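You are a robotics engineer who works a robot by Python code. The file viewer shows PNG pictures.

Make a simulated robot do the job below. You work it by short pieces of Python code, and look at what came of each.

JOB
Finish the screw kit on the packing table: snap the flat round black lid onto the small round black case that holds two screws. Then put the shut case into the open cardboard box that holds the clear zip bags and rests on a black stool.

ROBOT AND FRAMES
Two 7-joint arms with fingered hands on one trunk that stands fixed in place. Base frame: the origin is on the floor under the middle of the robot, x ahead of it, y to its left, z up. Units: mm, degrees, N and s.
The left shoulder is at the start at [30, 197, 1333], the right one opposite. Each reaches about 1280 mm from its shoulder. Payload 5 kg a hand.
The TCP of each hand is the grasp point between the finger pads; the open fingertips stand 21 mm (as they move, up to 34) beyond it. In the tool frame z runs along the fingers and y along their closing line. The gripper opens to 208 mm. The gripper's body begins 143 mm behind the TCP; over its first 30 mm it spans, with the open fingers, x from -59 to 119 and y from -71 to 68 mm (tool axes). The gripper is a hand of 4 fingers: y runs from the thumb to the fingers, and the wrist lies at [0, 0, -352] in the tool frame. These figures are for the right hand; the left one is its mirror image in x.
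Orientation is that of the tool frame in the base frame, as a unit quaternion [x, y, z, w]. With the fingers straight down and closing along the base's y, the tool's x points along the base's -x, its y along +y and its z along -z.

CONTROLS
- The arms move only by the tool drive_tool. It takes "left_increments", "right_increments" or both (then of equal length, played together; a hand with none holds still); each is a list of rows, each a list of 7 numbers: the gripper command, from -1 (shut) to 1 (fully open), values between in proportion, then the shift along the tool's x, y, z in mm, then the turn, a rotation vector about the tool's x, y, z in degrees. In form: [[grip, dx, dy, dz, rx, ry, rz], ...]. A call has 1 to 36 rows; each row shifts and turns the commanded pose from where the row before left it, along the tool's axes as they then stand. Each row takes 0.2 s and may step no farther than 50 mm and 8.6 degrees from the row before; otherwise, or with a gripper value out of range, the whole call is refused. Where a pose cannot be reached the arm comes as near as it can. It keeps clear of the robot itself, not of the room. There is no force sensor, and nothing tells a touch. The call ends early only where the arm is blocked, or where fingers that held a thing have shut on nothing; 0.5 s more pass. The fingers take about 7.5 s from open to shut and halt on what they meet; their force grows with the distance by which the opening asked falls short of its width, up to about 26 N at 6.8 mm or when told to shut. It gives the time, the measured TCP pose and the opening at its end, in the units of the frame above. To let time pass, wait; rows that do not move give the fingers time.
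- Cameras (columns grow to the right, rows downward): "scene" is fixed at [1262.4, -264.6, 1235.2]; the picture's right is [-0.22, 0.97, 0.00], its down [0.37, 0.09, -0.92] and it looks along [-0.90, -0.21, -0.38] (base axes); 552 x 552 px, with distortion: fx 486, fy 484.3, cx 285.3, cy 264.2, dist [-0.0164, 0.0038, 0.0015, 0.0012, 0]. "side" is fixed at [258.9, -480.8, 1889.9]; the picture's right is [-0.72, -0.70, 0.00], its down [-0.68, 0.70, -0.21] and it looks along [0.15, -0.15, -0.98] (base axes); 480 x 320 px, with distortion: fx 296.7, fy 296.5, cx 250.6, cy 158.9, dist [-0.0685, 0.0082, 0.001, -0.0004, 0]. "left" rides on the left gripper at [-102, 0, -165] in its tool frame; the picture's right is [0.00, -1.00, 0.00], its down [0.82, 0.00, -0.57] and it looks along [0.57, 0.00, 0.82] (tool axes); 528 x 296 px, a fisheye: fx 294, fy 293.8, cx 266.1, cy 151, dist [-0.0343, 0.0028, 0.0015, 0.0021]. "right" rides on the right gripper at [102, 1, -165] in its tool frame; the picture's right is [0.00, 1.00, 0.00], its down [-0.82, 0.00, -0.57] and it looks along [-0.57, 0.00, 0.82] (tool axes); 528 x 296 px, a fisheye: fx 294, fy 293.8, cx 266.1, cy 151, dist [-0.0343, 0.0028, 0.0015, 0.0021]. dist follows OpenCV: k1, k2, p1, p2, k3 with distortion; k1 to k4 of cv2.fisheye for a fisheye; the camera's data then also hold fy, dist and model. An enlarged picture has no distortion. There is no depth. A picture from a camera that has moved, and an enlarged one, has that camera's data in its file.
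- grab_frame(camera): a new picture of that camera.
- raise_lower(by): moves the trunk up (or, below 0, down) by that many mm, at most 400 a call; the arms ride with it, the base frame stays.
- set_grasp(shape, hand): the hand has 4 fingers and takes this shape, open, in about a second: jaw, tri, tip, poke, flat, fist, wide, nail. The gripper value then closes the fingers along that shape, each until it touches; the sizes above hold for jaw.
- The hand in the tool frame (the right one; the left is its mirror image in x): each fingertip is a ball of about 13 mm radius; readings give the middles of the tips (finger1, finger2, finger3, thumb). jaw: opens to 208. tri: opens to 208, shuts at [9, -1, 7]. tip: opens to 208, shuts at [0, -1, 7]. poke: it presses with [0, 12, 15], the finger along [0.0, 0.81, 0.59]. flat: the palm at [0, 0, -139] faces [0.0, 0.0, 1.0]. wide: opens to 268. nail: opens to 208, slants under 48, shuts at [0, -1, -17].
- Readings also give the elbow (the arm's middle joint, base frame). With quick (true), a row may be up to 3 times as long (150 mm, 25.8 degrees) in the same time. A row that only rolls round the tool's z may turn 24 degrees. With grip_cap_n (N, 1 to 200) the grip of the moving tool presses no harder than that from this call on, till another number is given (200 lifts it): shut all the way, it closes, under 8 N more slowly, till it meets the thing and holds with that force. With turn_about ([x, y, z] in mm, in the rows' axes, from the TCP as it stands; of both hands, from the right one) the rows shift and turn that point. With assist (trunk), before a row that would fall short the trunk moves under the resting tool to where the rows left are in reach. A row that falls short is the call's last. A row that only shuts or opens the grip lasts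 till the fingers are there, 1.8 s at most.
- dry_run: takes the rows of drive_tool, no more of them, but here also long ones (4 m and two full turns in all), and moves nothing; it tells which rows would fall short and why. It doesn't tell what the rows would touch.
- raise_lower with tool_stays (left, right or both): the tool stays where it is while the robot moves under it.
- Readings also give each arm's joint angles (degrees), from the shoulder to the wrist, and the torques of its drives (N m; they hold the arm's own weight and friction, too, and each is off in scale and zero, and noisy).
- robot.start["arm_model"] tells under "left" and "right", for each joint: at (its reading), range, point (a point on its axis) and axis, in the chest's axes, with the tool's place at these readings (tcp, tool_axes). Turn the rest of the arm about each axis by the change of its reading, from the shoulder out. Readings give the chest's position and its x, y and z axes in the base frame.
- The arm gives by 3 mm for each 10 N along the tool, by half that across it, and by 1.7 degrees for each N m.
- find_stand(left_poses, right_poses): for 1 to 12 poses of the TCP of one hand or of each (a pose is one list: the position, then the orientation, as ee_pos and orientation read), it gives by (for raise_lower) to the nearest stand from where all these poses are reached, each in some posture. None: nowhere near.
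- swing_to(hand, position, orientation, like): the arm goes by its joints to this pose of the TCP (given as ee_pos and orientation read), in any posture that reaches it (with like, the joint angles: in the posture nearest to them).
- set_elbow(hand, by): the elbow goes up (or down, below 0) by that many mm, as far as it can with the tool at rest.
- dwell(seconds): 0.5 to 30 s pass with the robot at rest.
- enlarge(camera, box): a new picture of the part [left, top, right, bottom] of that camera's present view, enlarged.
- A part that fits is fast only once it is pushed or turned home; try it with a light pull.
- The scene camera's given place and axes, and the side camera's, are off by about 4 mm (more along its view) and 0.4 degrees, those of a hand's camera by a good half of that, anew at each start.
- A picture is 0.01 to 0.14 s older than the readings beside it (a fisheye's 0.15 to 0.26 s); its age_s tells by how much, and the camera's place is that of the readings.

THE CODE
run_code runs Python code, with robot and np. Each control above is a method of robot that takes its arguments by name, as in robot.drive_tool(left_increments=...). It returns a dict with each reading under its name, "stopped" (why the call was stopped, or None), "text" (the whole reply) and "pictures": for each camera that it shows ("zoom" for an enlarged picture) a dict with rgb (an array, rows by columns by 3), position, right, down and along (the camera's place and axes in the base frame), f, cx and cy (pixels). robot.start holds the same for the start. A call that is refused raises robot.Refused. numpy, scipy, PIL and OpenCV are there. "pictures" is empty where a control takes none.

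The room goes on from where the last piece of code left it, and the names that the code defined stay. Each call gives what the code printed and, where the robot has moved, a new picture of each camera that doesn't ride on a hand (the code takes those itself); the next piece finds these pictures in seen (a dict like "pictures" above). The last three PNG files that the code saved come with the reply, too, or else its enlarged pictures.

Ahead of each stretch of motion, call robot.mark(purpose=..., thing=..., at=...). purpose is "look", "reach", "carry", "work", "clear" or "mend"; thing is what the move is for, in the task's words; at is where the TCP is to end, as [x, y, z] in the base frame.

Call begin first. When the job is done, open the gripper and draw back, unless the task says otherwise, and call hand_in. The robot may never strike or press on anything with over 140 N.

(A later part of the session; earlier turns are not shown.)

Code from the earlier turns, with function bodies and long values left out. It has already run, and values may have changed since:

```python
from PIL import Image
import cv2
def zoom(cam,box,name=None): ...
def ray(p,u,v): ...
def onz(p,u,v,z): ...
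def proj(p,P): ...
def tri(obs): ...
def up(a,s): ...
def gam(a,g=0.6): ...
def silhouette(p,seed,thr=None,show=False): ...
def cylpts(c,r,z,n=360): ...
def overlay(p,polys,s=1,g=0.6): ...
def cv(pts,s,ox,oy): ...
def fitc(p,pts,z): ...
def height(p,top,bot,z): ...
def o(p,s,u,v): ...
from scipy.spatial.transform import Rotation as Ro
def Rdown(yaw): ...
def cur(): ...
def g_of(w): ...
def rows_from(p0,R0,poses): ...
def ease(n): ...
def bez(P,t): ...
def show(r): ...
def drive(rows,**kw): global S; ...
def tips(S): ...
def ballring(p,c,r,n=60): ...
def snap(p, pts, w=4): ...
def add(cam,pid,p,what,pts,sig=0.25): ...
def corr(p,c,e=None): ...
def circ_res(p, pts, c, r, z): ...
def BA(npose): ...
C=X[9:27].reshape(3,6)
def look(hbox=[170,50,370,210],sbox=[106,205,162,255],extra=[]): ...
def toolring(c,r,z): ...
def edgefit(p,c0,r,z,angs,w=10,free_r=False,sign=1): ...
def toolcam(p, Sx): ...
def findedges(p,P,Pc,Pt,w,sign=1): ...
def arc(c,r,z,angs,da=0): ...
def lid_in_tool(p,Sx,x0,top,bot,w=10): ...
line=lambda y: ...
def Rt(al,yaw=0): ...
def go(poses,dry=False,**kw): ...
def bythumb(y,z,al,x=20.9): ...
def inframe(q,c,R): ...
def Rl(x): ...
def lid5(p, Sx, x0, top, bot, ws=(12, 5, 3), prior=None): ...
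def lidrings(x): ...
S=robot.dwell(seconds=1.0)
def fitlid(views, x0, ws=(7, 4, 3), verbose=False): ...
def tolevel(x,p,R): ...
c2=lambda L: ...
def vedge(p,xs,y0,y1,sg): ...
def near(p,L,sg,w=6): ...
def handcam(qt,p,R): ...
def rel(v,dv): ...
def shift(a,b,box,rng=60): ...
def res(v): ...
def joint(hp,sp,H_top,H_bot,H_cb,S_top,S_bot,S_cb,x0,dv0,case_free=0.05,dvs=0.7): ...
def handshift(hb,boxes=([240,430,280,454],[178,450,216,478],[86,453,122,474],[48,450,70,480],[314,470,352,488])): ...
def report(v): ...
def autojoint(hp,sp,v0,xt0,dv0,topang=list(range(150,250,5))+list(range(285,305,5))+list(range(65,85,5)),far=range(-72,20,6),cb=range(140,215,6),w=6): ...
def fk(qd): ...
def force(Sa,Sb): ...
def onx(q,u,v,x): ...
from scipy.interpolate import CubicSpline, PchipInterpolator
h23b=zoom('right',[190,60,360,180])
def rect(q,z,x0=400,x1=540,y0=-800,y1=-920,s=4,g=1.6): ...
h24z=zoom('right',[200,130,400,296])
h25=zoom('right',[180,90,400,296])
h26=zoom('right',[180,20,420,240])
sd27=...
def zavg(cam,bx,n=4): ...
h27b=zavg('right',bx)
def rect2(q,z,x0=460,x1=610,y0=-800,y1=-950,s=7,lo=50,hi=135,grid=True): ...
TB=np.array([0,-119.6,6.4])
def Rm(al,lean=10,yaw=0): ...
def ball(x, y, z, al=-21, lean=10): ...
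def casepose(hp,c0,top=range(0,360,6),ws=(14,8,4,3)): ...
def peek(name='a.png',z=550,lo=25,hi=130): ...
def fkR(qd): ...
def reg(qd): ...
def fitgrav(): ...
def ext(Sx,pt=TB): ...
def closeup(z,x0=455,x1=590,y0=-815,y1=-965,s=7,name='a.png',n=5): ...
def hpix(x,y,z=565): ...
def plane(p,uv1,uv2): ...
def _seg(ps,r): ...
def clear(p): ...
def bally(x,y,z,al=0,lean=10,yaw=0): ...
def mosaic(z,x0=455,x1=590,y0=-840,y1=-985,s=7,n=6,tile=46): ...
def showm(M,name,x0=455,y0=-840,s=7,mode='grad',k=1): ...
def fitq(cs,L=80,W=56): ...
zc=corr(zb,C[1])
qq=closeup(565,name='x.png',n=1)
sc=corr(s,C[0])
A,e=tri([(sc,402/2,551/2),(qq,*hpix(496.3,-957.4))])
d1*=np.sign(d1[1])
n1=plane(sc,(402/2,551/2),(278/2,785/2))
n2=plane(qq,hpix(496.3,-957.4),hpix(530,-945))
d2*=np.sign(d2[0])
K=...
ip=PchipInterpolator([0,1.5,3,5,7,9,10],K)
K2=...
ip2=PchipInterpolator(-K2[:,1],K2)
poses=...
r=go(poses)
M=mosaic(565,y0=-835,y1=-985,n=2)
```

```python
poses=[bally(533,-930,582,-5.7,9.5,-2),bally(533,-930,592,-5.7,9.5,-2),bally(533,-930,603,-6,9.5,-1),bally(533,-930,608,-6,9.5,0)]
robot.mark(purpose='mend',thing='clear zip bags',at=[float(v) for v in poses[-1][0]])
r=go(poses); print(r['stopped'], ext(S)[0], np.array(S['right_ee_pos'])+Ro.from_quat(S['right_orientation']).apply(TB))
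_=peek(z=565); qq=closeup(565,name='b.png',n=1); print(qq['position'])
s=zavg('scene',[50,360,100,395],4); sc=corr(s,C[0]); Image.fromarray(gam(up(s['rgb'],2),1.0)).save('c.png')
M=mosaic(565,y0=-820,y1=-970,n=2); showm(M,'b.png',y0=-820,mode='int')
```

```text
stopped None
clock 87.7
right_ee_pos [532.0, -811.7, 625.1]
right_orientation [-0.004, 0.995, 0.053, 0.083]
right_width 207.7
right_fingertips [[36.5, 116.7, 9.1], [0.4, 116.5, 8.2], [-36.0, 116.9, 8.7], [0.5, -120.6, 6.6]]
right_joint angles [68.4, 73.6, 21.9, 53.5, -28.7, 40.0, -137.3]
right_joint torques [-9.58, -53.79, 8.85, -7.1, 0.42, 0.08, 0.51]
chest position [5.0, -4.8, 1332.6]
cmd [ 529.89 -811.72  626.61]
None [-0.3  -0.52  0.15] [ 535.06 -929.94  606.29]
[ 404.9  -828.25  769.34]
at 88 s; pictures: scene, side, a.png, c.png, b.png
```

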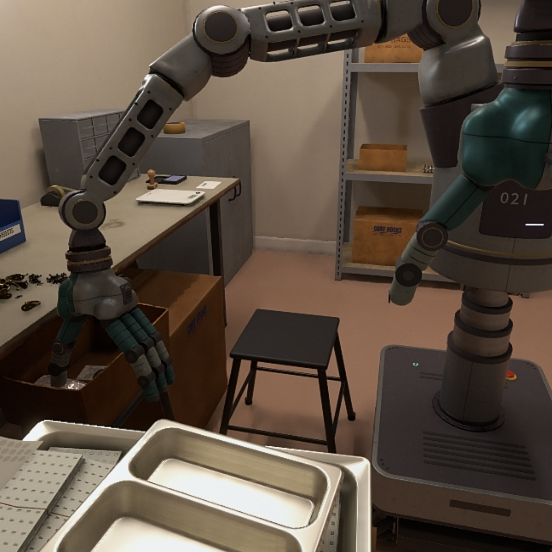

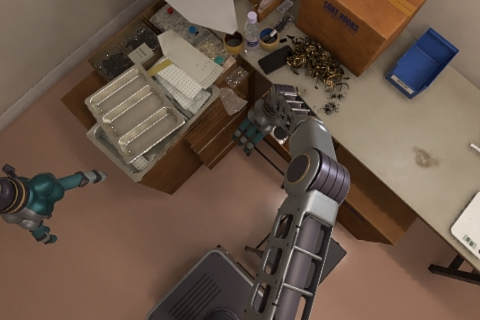

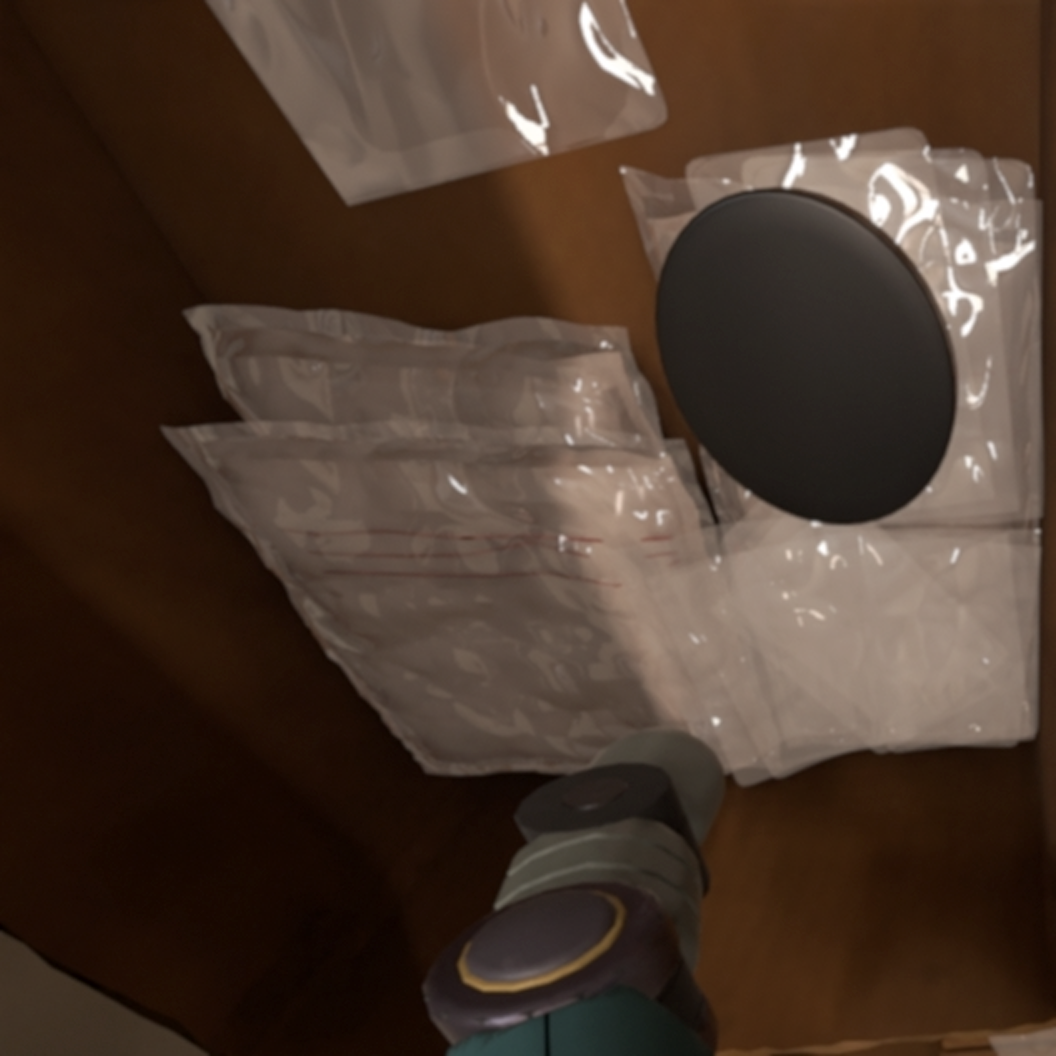

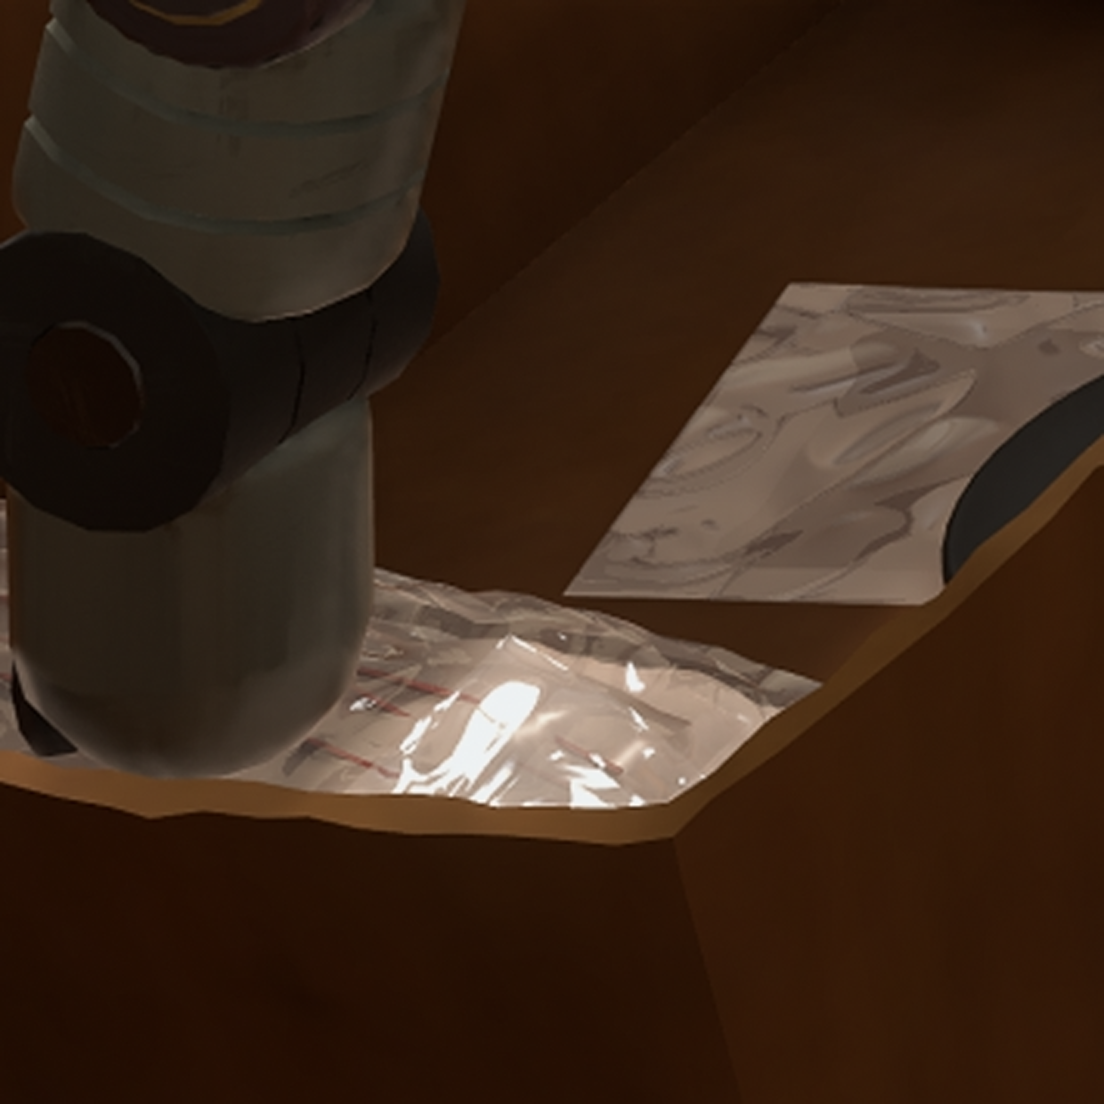

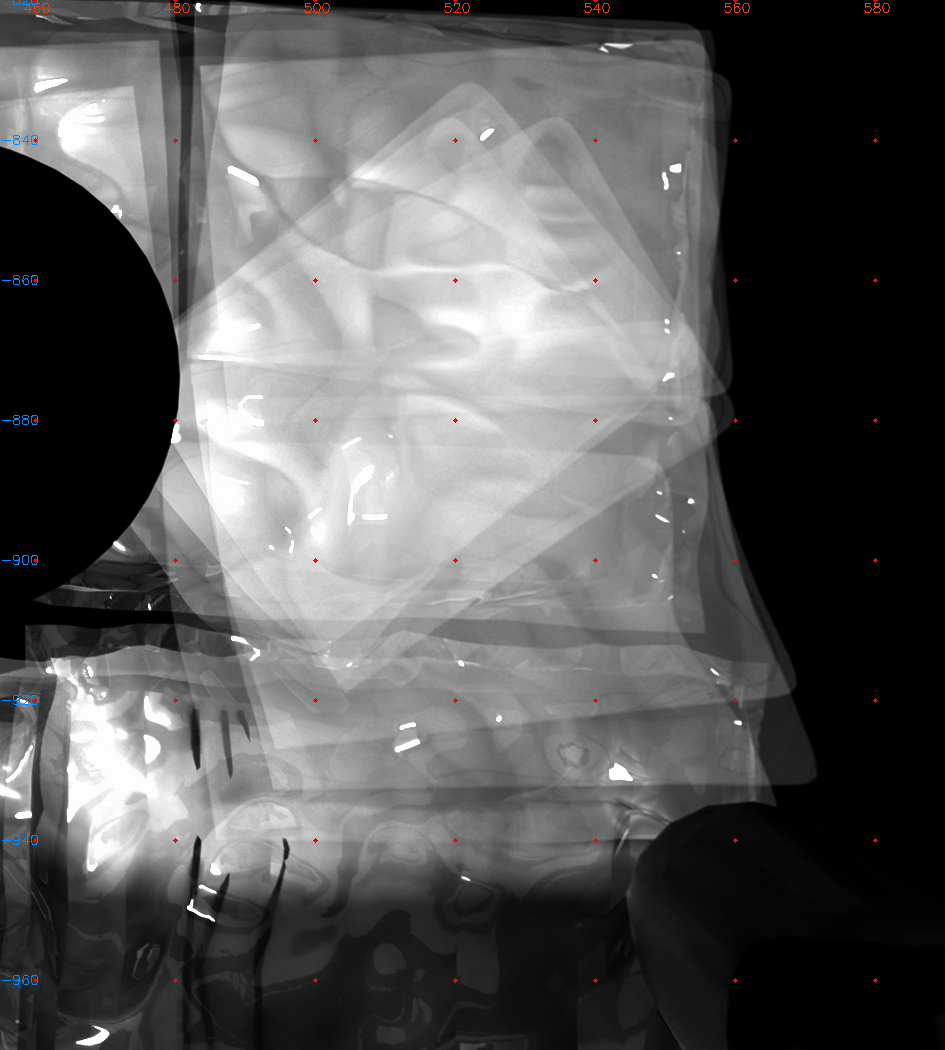

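```python
showm(M,'c.png',y0=-820,k=1.0)
print(tri([(sc,507/2,634/2),(qq,*hpix(483,-940))]))
for cs in ([(483,-940),(562,-940),(550,-885),(477,-883)],[(493,-933),(573,-932),(556,-876),(482,-876)],[(494,-927),(570,-919),(551,-865.5),(482,-870)],[(499,-923),(561,-879),(535,-835),(475,-870)],[(504,-918),(556,-869),(522,-830),(471,-873)]):
    fitq(np.array(cs,float))
```

```text
(array([ 481.76, -938.27,  568.35]), [np.float64(0.0935214216297229), np.float64(0.09352142162998132)])
[ 526. -917.  551.] [-19.  -1.  -0.] 0.9 [559. 560. 542. 541.]
[ 532. -906.  555.] [-25.  -0.   1.] 0.9 [566. 567. 543. 543.]
[ 531. -898.  553.] [-22.   4.   3.] 0.5 [566. 561. 540. 546.]
[ 520. -877.  562.] [-0. 11. 27.] 1.9 [570. 555. 554. 569.]
[ 523. -875.  548.] [-6. 10. 36.] 0.7 [558. 543. 538. 552.]
at 88 s; pictures: c.png
```

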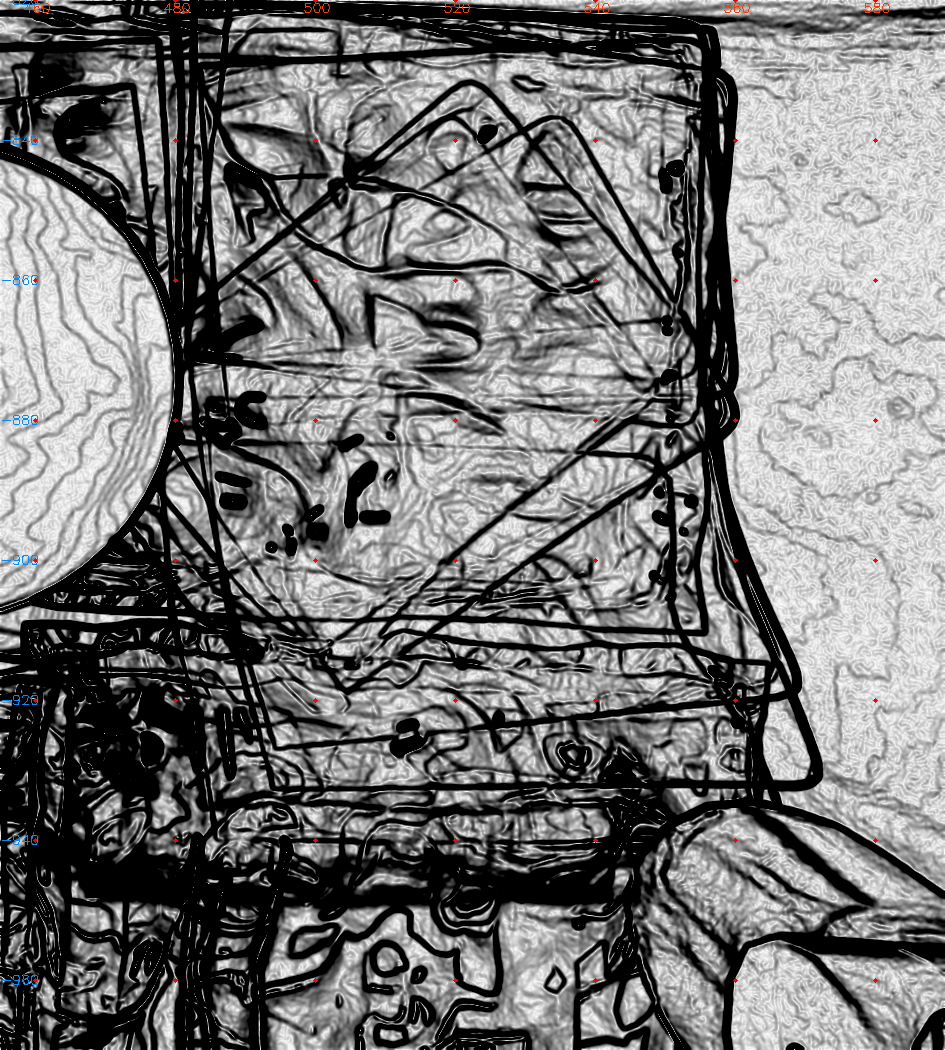

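```python
M1,cam1=M.copy(),qq['position'].copy()
K=np.array([[533,-930,608,-6,9.5,0],[536,-912,604,-9,9.5,1],[539,-893,593,-12,9.5,3],[540,-885,580,-13,9.5,4]],float)
ip=PchipInterpolator([0,2,4,6],K); poses=[bally(*ip(t)) for t in range(1,7)]
print(clear(bally(540,-885,561,-13,9.5,4)))
robot.mark(purpose='mend',thing='clear zip bags',at=[float(v) for v in poses[-1][0]])
r=go(poses); print(r['stopped'], ext(S)[0], np.array(S['right_ee_pos'])+Ro.from_quat(S['right_orientation']).apply(TB))
_=peek(z=565); qq=closeup(565,name='b.png',n=1); cam2=qq['position'].copy(); print(cam1,cam2)
M=mosaic(565,y0=-820,y1=-970,n=2); showm(M,'b.png',y0=-820,mode='int'); showm(M,'c.png',y0=-820)
```

```text
{'table': (63, 'body'), 'near': (46, 'th'), 'end': (36, 'th'), 'cab': (106, 'f3')}
stopped None
clock 89.4
right_ee_pos [529.5, -771.0, 611.2]
right_orientation [-0.043, 0.99, 0.11, 0.077]
right_width 207.7
right_fingertips [[36.5, 116.7, 9.1], [0.4, 116.5, 8.2], [-36.0, 116.9, 8.7], [0.5, -120.6, 6.6]]
right_joint angles [68.9, 77.3, 25.2, 49.0, -27.3, 47.6, -144.5]
right_joint torques [-10.0, -53.93, 8.22, -5.71, 0.55, 0.63, 0.48]
chest position [5.1, -4.9, 1332.6]
cmd [ 526.61 -770.19  611.36]
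None [-0.09 -0.16  0.15] [ 542.62 -885.83  579.77]
[ 404.9  -828.25  769.34] [ 404.88 -813.13  751.38]
at 89 s; pictures: scene, side, a.png, b.png, c.png
```

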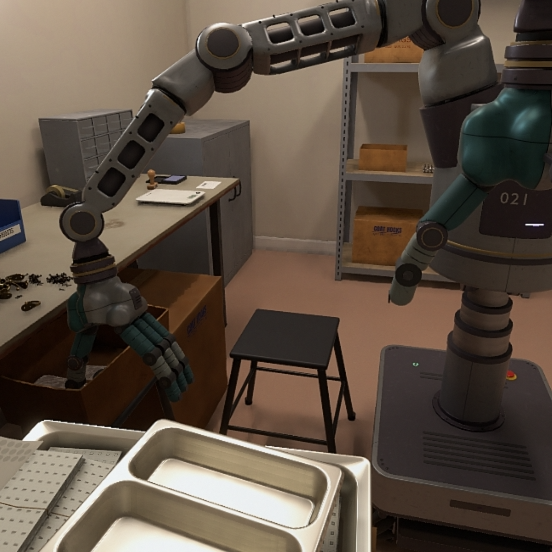

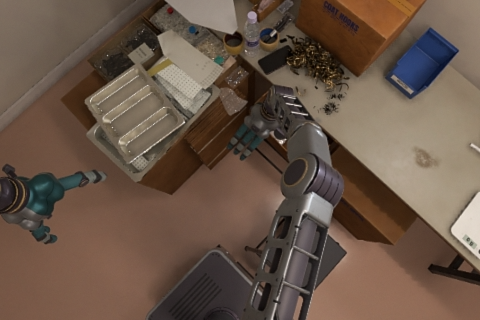

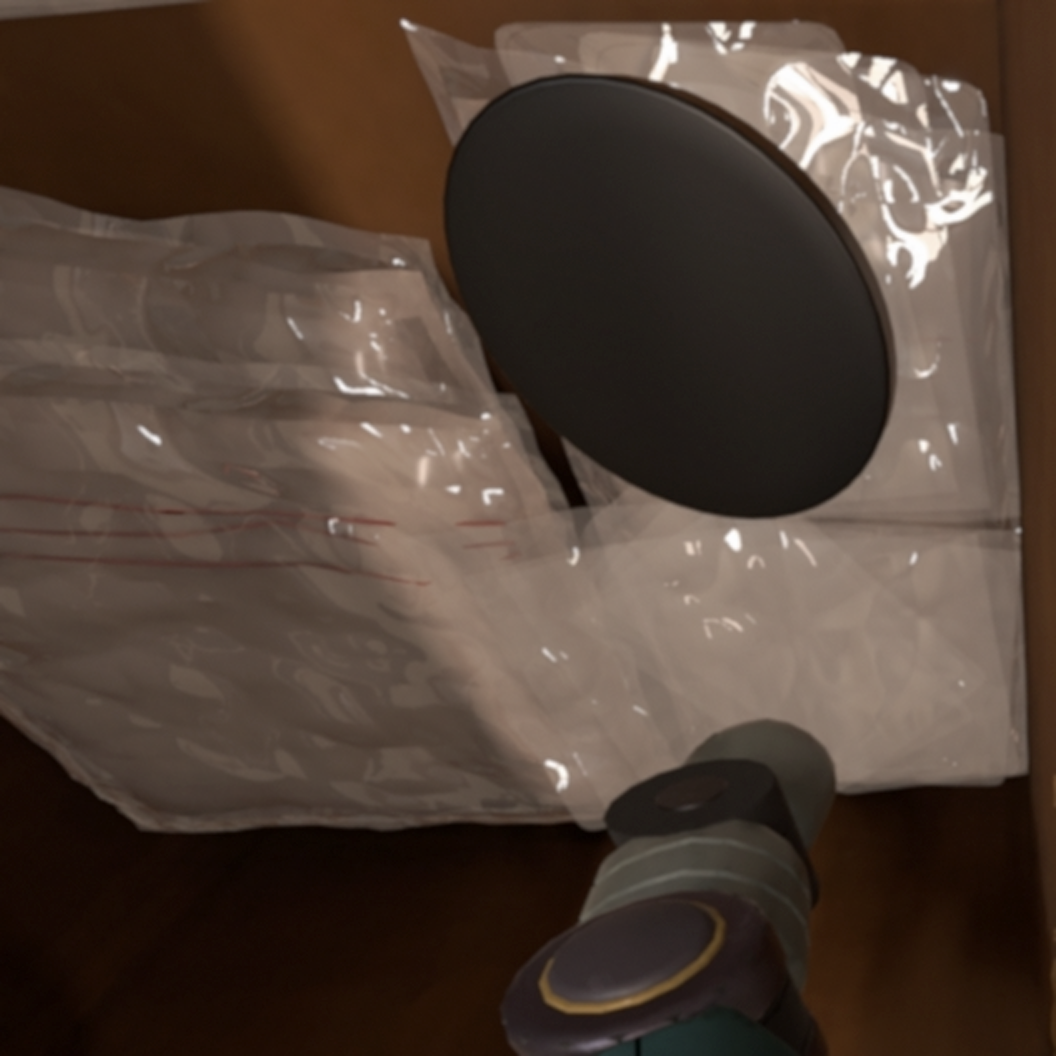

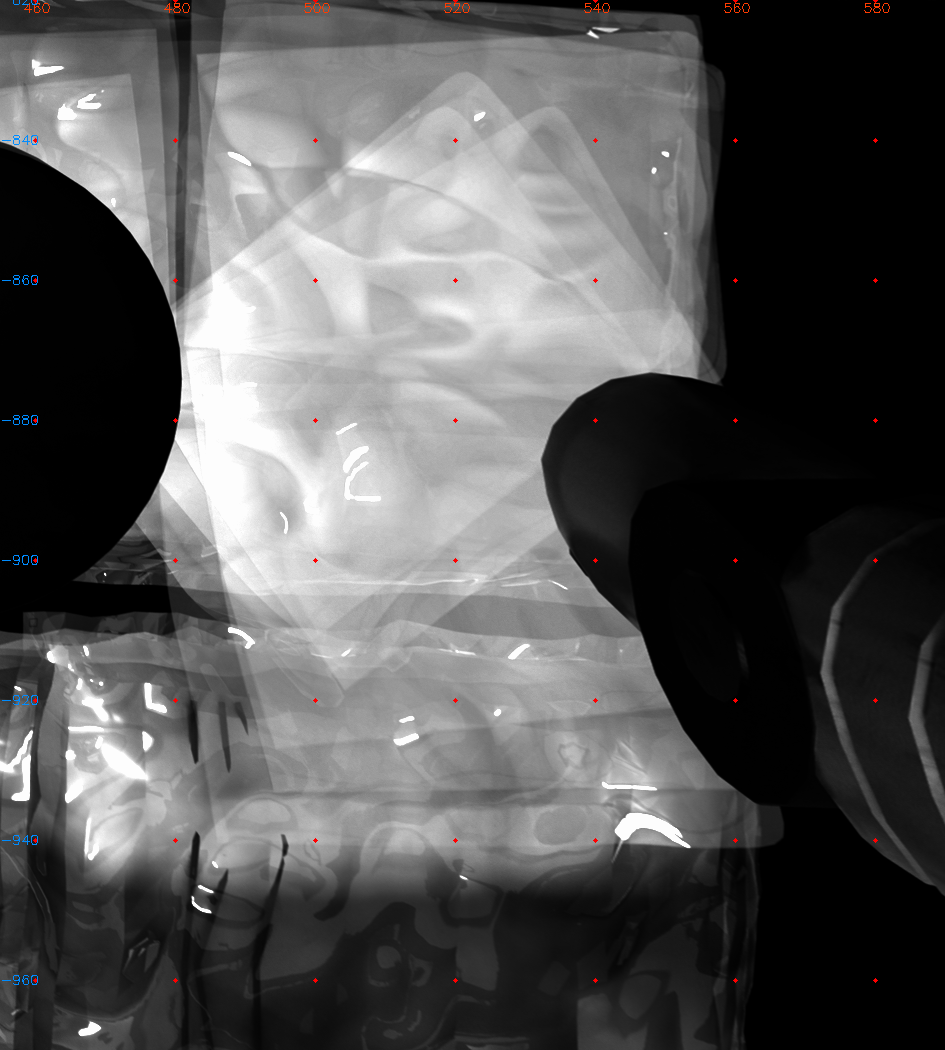

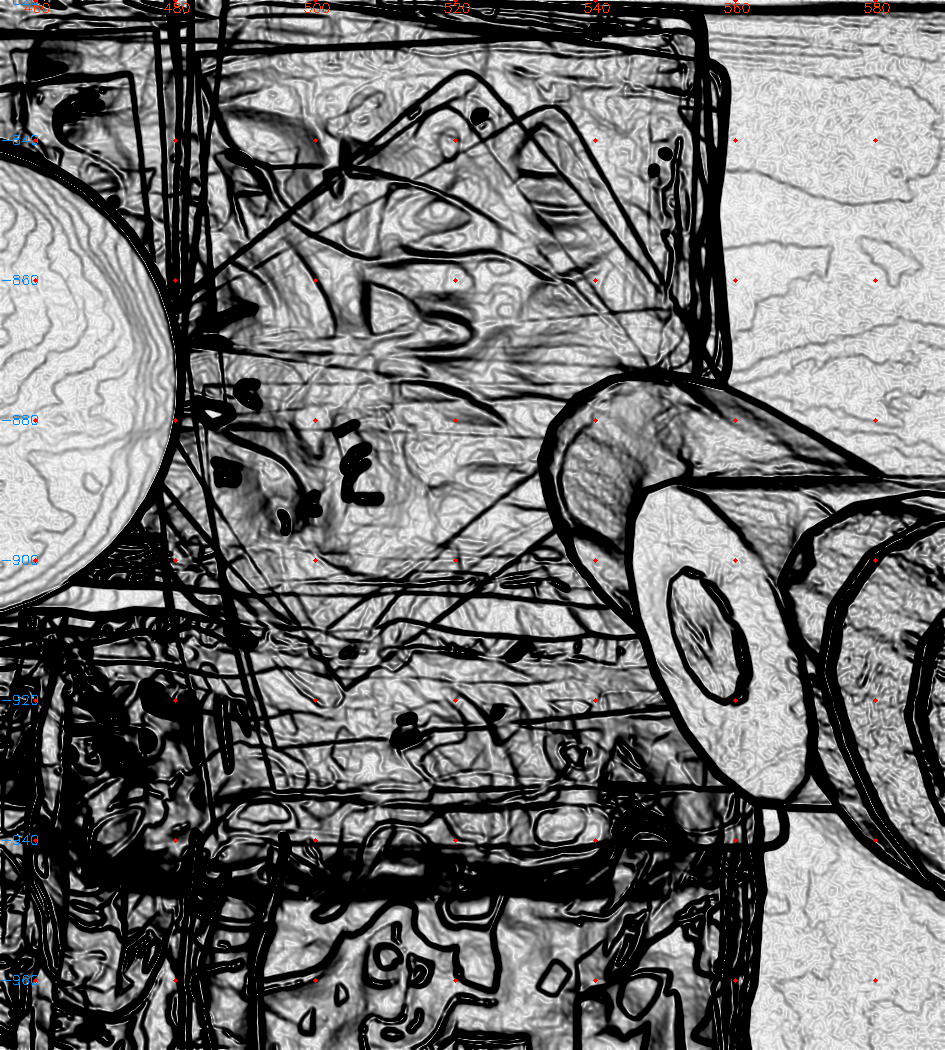

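```python
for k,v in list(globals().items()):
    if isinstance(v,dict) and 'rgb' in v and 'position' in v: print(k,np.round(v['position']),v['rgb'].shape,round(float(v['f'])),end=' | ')
def flat(q,z,x0,x1,y0,y1,s):
    xs=np.arange(x0,x1,1/s); ys=np.arange(y0,y1,-1/s); XX,YY=np.meshgrid(xs,ys)
    uv=proj(q,np.stack([XX.ravel(),YY.ravel(),np.full(XX.size,float(z))],1)).astype(np.float32)
    return cv2.remap(q.get('fl',q['rgb'].astype(np.float32)),uv[:,0].reshape(XX.shape),uv[:,1].reshape(XX.shape),cv2.INTER_CUBIC)
F=flat(zc,566,450,590,-880,-1025,7); g=F.mean(-1); g=np.minimum(g,np.percentile(g,96)+8)
d=cv2.GaussianBlur(g,(0,0),1.5)-cv2.GaussianBlur(g,(0,0),30)
Image.fromarray(np.clip(128+d*10,0,255).astype(np.uint8)).save('a.png')
g=M1.mean(-1).astype(np.float32); g=np.minimum(g,np.percentile(g,96)+8); d=cv2.GaussianBlur(g,(0,0),1.)-cv2.GaussianBlur(g,(0,0),30)
Image.fromarray(np.clip(128+d*14,0,255).astype(np.uint8)).save('b.png')
```

```text
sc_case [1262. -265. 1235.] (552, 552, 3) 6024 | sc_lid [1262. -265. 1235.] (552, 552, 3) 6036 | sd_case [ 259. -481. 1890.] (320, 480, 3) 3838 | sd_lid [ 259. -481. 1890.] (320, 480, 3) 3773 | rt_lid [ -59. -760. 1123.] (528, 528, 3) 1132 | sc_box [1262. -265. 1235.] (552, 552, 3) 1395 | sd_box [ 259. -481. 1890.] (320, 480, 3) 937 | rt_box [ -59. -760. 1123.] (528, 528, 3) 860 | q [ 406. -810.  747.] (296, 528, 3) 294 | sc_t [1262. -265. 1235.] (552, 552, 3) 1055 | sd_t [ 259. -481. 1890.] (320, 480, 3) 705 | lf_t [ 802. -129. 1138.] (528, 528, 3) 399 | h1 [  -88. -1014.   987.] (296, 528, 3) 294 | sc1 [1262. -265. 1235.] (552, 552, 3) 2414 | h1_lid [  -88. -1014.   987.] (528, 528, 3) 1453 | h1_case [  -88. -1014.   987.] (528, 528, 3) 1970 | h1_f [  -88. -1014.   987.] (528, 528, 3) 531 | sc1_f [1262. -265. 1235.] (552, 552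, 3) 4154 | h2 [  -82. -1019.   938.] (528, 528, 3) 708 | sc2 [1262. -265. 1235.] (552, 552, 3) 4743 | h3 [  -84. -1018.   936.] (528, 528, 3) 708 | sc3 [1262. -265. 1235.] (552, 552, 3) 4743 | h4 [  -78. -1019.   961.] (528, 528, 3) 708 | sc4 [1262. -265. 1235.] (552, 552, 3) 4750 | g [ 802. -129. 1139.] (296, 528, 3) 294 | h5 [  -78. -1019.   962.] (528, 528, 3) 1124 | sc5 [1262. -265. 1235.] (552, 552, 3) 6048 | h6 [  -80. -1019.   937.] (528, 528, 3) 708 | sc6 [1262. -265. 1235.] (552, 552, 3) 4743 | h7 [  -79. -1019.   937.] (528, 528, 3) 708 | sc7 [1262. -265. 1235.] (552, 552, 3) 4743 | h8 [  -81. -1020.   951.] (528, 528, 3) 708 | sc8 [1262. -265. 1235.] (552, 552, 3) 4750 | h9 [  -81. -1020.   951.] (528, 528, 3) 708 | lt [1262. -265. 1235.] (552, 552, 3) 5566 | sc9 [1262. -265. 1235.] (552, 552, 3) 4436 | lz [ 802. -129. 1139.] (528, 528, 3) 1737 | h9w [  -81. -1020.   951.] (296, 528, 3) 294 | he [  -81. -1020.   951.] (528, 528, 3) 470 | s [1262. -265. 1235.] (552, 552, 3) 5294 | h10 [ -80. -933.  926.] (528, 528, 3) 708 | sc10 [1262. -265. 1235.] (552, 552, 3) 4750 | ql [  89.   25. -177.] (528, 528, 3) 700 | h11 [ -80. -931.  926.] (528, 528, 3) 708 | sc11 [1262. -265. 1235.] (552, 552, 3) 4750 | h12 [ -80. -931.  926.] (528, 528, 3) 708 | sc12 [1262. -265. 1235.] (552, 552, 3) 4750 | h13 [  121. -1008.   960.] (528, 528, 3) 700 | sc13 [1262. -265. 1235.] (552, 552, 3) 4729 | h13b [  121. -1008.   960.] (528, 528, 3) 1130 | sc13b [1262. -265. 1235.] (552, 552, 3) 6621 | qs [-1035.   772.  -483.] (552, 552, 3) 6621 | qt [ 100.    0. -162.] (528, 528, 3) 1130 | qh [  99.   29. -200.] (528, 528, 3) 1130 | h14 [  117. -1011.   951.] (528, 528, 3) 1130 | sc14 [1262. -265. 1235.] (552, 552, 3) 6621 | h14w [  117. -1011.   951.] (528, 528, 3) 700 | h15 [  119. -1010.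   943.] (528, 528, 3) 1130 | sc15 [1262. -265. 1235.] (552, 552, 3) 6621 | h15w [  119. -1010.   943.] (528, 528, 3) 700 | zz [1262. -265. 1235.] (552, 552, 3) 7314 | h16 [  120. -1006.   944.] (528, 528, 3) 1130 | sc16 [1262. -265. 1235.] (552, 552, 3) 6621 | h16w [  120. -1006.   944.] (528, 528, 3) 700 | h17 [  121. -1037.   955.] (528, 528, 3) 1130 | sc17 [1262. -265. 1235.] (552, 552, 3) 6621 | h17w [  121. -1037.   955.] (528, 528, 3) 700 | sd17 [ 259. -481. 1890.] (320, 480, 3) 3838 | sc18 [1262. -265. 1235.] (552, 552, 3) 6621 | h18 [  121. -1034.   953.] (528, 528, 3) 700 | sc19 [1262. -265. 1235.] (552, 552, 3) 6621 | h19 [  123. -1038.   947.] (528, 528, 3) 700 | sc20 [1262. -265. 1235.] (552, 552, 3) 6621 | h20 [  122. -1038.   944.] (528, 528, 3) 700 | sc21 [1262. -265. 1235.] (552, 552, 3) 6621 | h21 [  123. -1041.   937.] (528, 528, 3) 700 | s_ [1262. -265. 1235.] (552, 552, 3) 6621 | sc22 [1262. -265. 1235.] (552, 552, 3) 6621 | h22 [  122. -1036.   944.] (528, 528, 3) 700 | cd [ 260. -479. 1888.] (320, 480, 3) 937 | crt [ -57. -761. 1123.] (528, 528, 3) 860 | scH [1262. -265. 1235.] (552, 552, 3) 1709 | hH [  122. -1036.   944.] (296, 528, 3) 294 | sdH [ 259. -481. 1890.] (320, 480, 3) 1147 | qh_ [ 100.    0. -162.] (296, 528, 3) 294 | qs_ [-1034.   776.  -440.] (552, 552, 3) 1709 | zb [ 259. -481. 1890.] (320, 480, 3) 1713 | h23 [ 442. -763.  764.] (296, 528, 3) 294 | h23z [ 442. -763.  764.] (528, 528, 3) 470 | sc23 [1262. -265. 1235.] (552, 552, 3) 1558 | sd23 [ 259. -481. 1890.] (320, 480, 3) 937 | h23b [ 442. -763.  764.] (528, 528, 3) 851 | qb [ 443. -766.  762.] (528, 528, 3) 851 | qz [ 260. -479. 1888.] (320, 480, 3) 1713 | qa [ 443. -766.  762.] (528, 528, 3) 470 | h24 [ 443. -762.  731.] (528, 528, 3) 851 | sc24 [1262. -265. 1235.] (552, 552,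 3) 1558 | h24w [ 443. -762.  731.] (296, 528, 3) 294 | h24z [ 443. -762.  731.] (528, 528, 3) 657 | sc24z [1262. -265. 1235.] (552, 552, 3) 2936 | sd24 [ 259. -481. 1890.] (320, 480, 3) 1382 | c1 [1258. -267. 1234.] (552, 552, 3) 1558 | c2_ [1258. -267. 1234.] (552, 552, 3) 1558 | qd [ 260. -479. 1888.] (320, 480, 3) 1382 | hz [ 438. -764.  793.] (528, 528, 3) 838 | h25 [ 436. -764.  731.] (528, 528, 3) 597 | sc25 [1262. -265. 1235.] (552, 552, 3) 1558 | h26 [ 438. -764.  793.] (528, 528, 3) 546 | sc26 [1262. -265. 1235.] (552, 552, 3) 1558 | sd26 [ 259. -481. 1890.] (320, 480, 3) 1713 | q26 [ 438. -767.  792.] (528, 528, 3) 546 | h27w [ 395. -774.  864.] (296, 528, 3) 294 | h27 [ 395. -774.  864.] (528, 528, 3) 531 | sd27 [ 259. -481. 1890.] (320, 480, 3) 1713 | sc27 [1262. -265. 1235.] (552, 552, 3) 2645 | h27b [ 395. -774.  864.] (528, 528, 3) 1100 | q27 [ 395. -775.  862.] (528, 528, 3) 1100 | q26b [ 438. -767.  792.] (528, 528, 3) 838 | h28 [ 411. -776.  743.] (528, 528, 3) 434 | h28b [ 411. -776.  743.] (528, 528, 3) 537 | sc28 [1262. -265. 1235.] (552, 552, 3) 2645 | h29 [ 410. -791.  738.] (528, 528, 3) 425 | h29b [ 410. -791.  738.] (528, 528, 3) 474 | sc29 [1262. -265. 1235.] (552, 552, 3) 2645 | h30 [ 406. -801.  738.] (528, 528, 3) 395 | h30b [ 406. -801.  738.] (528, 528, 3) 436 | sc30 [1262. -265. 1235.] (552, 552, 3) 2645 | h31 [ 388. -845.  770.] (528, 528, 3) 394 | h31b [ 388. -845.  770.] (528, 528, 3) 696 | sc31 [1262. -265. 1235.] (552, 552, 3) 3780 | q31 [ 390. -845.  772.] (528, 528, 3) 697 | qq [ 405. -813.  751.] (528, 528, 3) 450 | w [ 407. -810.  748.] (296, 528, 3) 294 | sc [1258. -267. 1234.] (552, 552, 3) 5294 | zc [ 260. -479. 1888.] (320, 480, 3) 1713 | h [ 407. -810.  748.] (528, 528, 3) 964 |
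at 89 s; pictures: a.png, b.png
```

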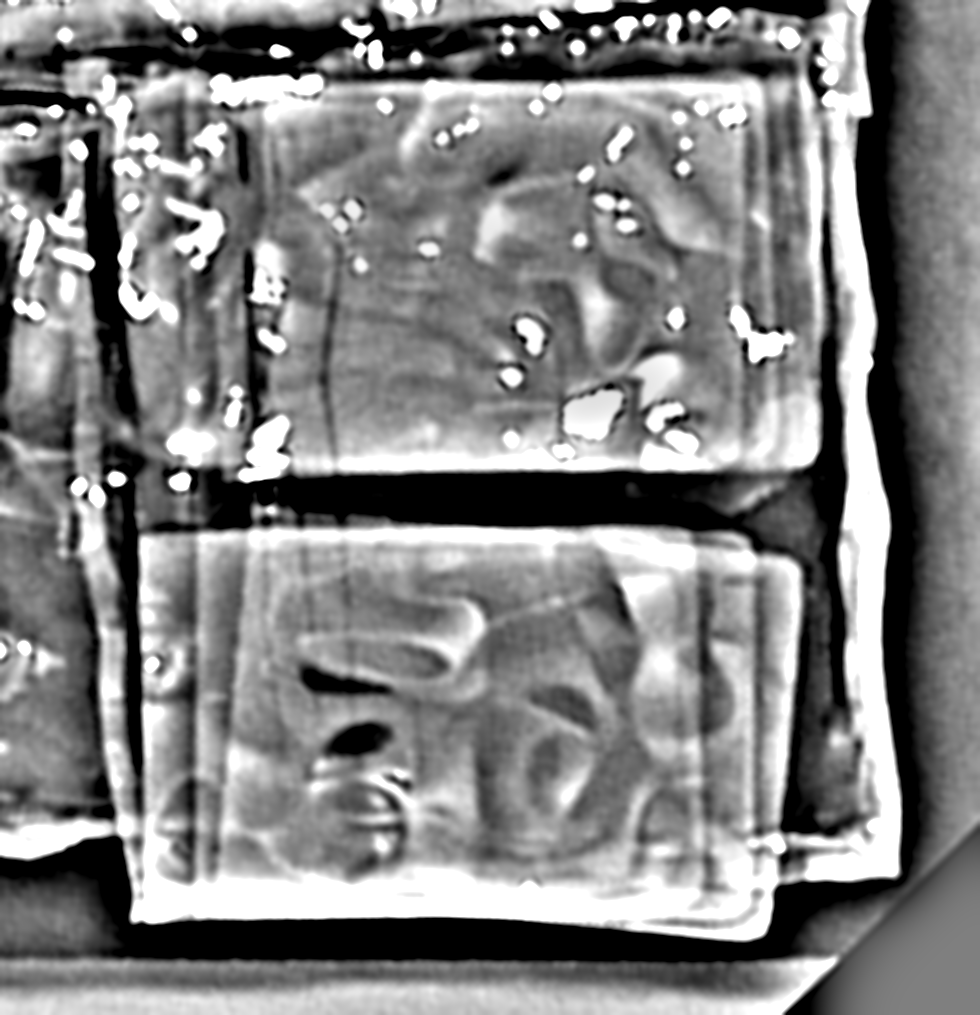

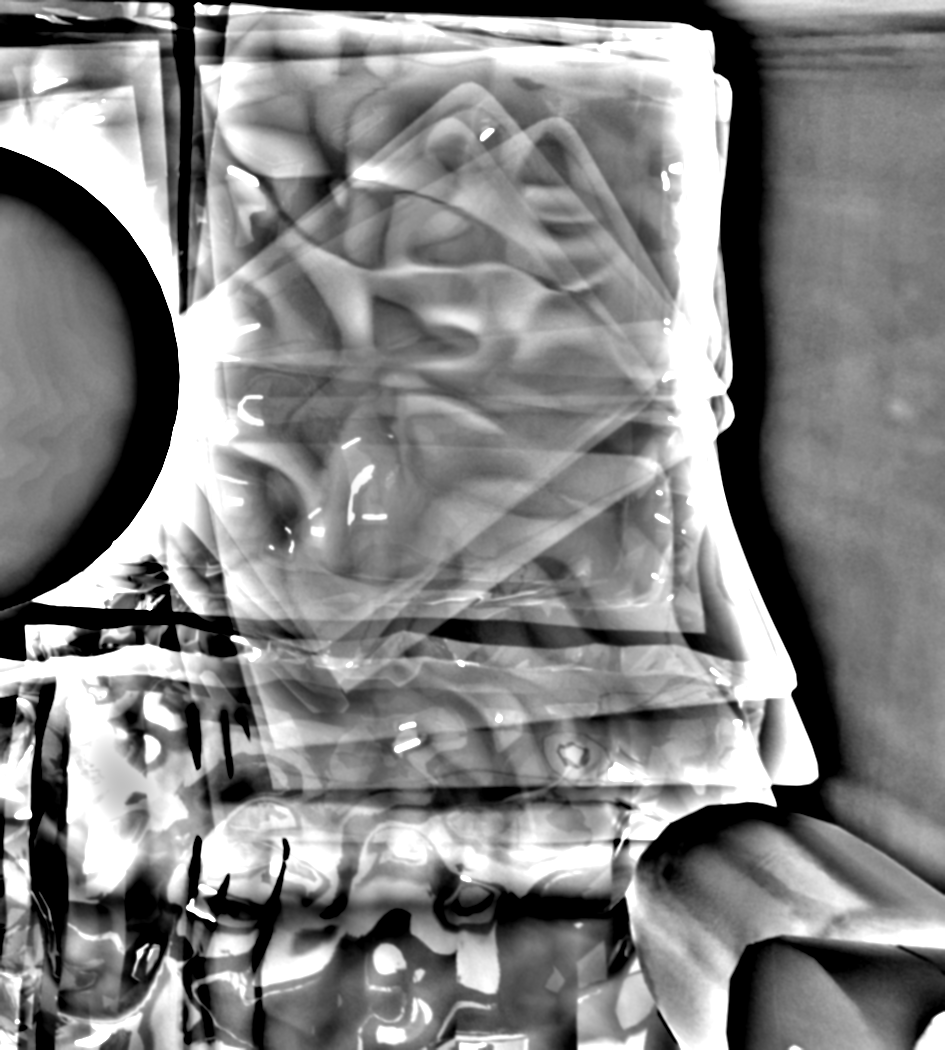

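```python
Image.fromarray(np.vstack([np.hstack([gam(p['rgb'],.8) for p in (h23b,h24z)]),np.hstack([gam(p['rgb'],.8) for p in (h25,h26)])])).save('a.png')
Image.fromarray(gam(up(h27b['rgb'],2),.9)).save('b.png')
Image.fromarray(gam(up(sd27['rgb'],2),.7)).save('c.png')
```

```text
at 89 s; pictures: a.png, b.png, c.png
```

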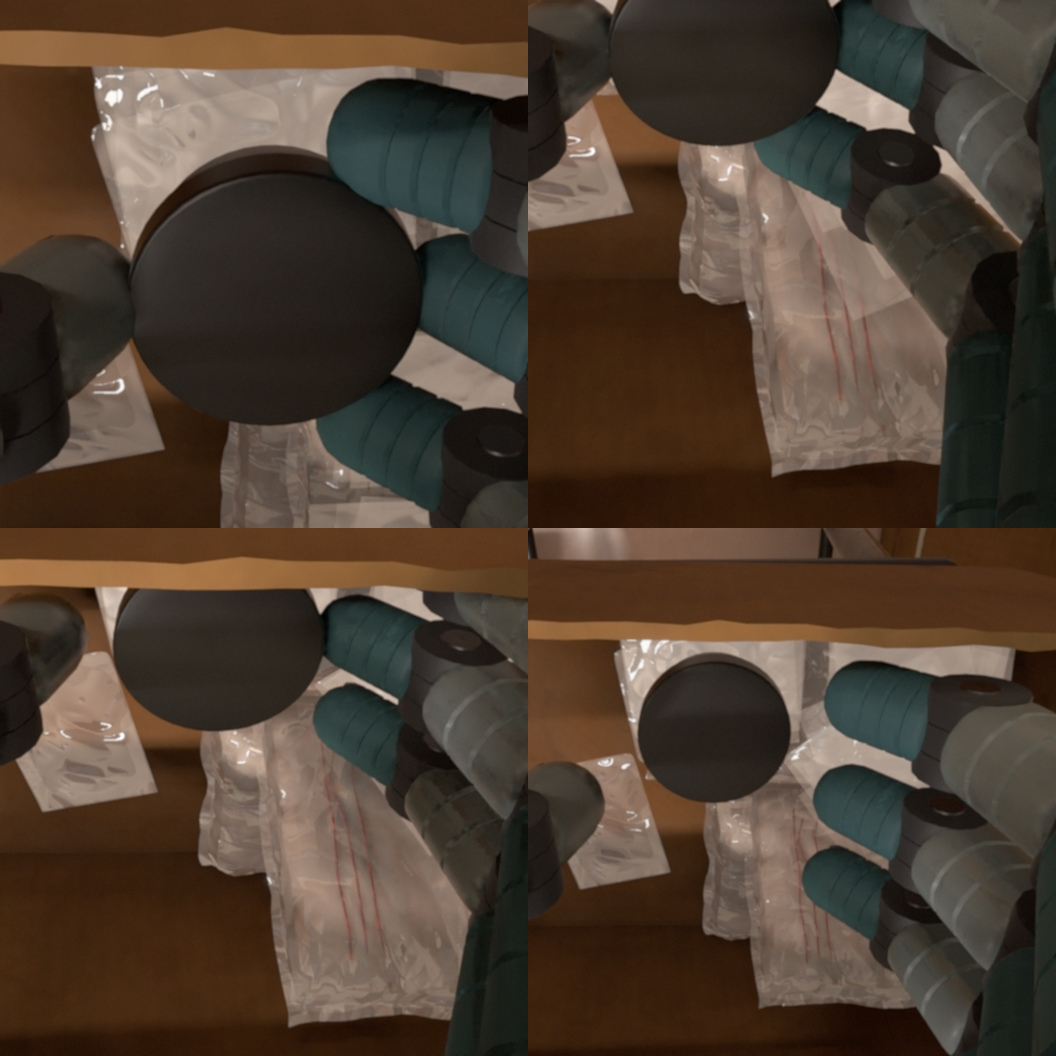

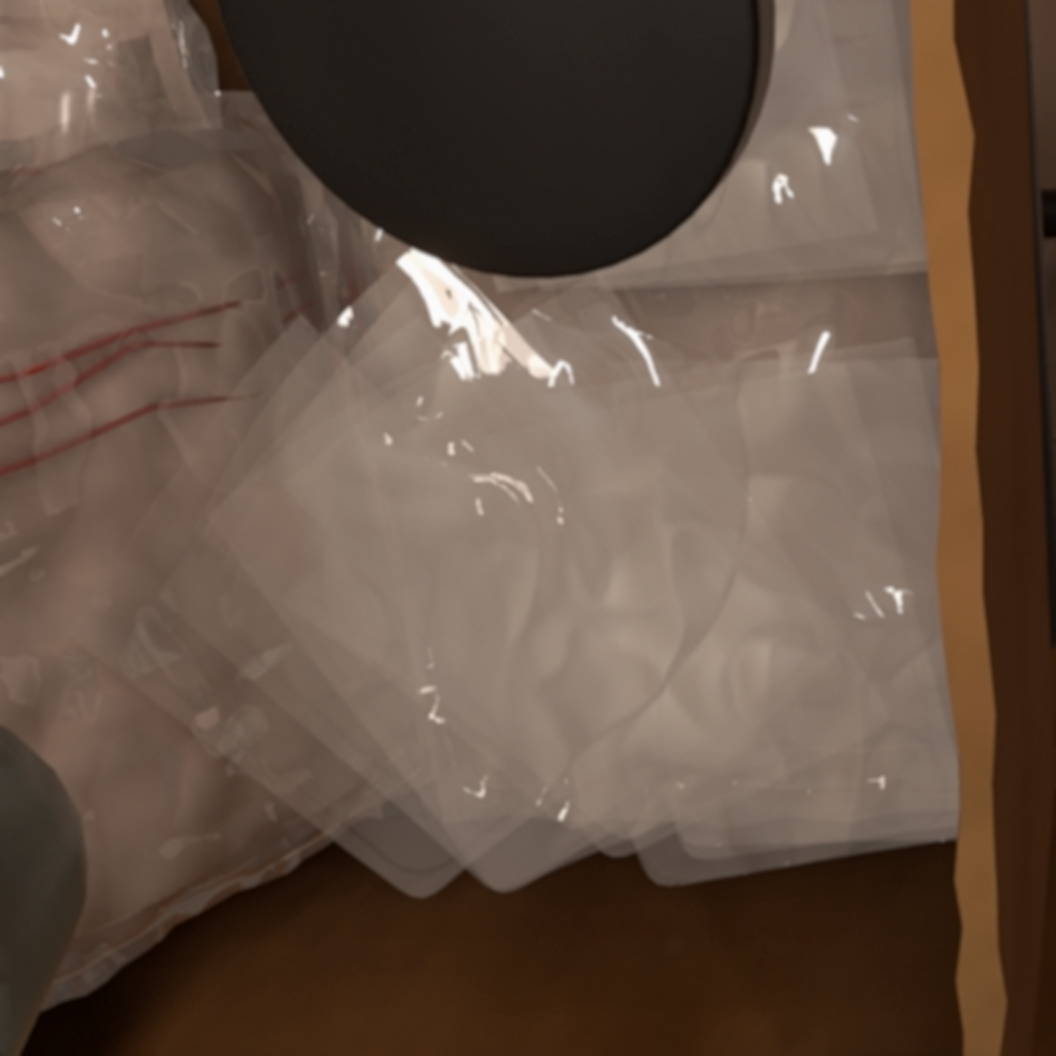

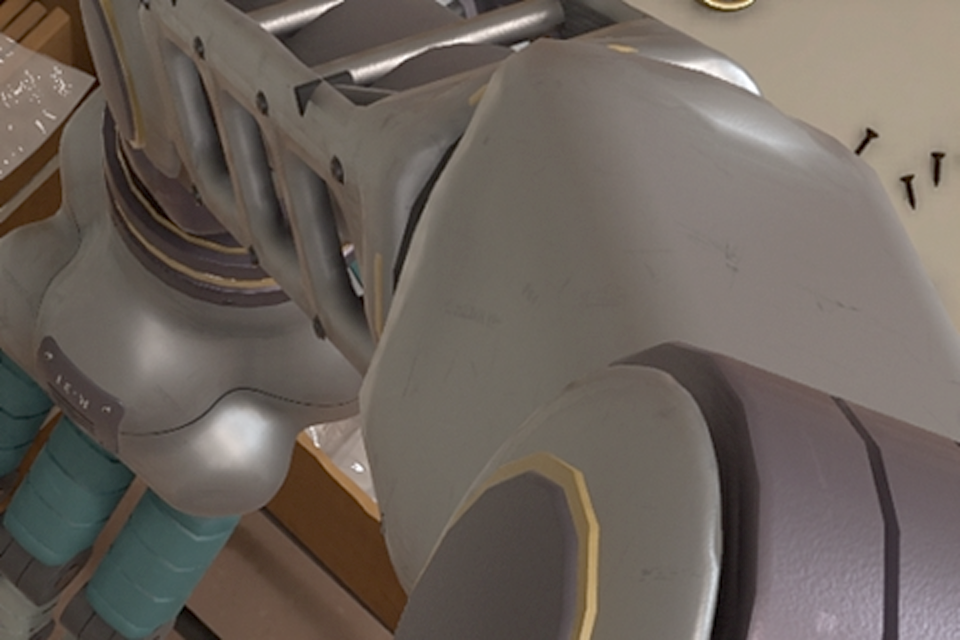

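```python
poses=[bally(536,-884,574,-13,9.5,5),bally(533,-883,568,-13,9.5,6),bally(533,-883,564.5,-13,9.5,6),bally(533,-884,564.3,-13,9.5,6)]
YZ=[(-889,566.4),(-894,568.6),(-899,571),(-903.5,574.3),(-908,578.5),(-913,581),(-919,582),(-926,582),(-933,582),(-940,582),(-947,582.2),(-953,582.4)]
for y,z in YZ:
    t=(-884-y)/69; poses.append(bally(533-2*t,y,z,-13+10.5*t,9.5-1.5*t,6-17*t))
print(clear(poses[-1]))
robot.mark(purpose='mend',thing='clear zip bags',at=[float(v) for v in poses[-1][0]])
r=go(poses); print(r['stopped'], ext(S)[0], np.array(S['right_ee_pos'])+Ro.from_quat(S['right_orientation']).apply(TB))
qq=closeup(565,x0=455,x1=595,y0=-840,y1=-1020,s=6,name='b.png',n=1)
```

```text
{'table': (27, 'th'), 'near': (27, 'f3'), 'end': (27, 'f3'), 'cab': (48, 'f3')}
stopped None
clock 93.1
right_ee_pos [553.3, -835.6, 594.8]
right_orientation [0.095, 0.992, 0.032, 0.072]
right_width 207.7
right_fingertips [[36.5, 116.7, 9.1], [0.4, 116.5, 8.2], [-36.0, 116.9, 8.7], [0.5, -120.6, 6.6]]
right_joint angles [64.2, 79.5, 18.3, 42.3, -27.1, 41.5, -126.8]
right_joint torques [-10.26, -55.81, 5.18, -7.52, 0.22, -0.13, 0.62]
chest position [5.2, -4.7, 1332.6]
cmd [ 551.91 -835.98  597.06]
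None [ 0.48 -0.15  0.4 ] [ 532.25 -952.48  579.24]
at 93 s; pictures: scene, side, b.png
```

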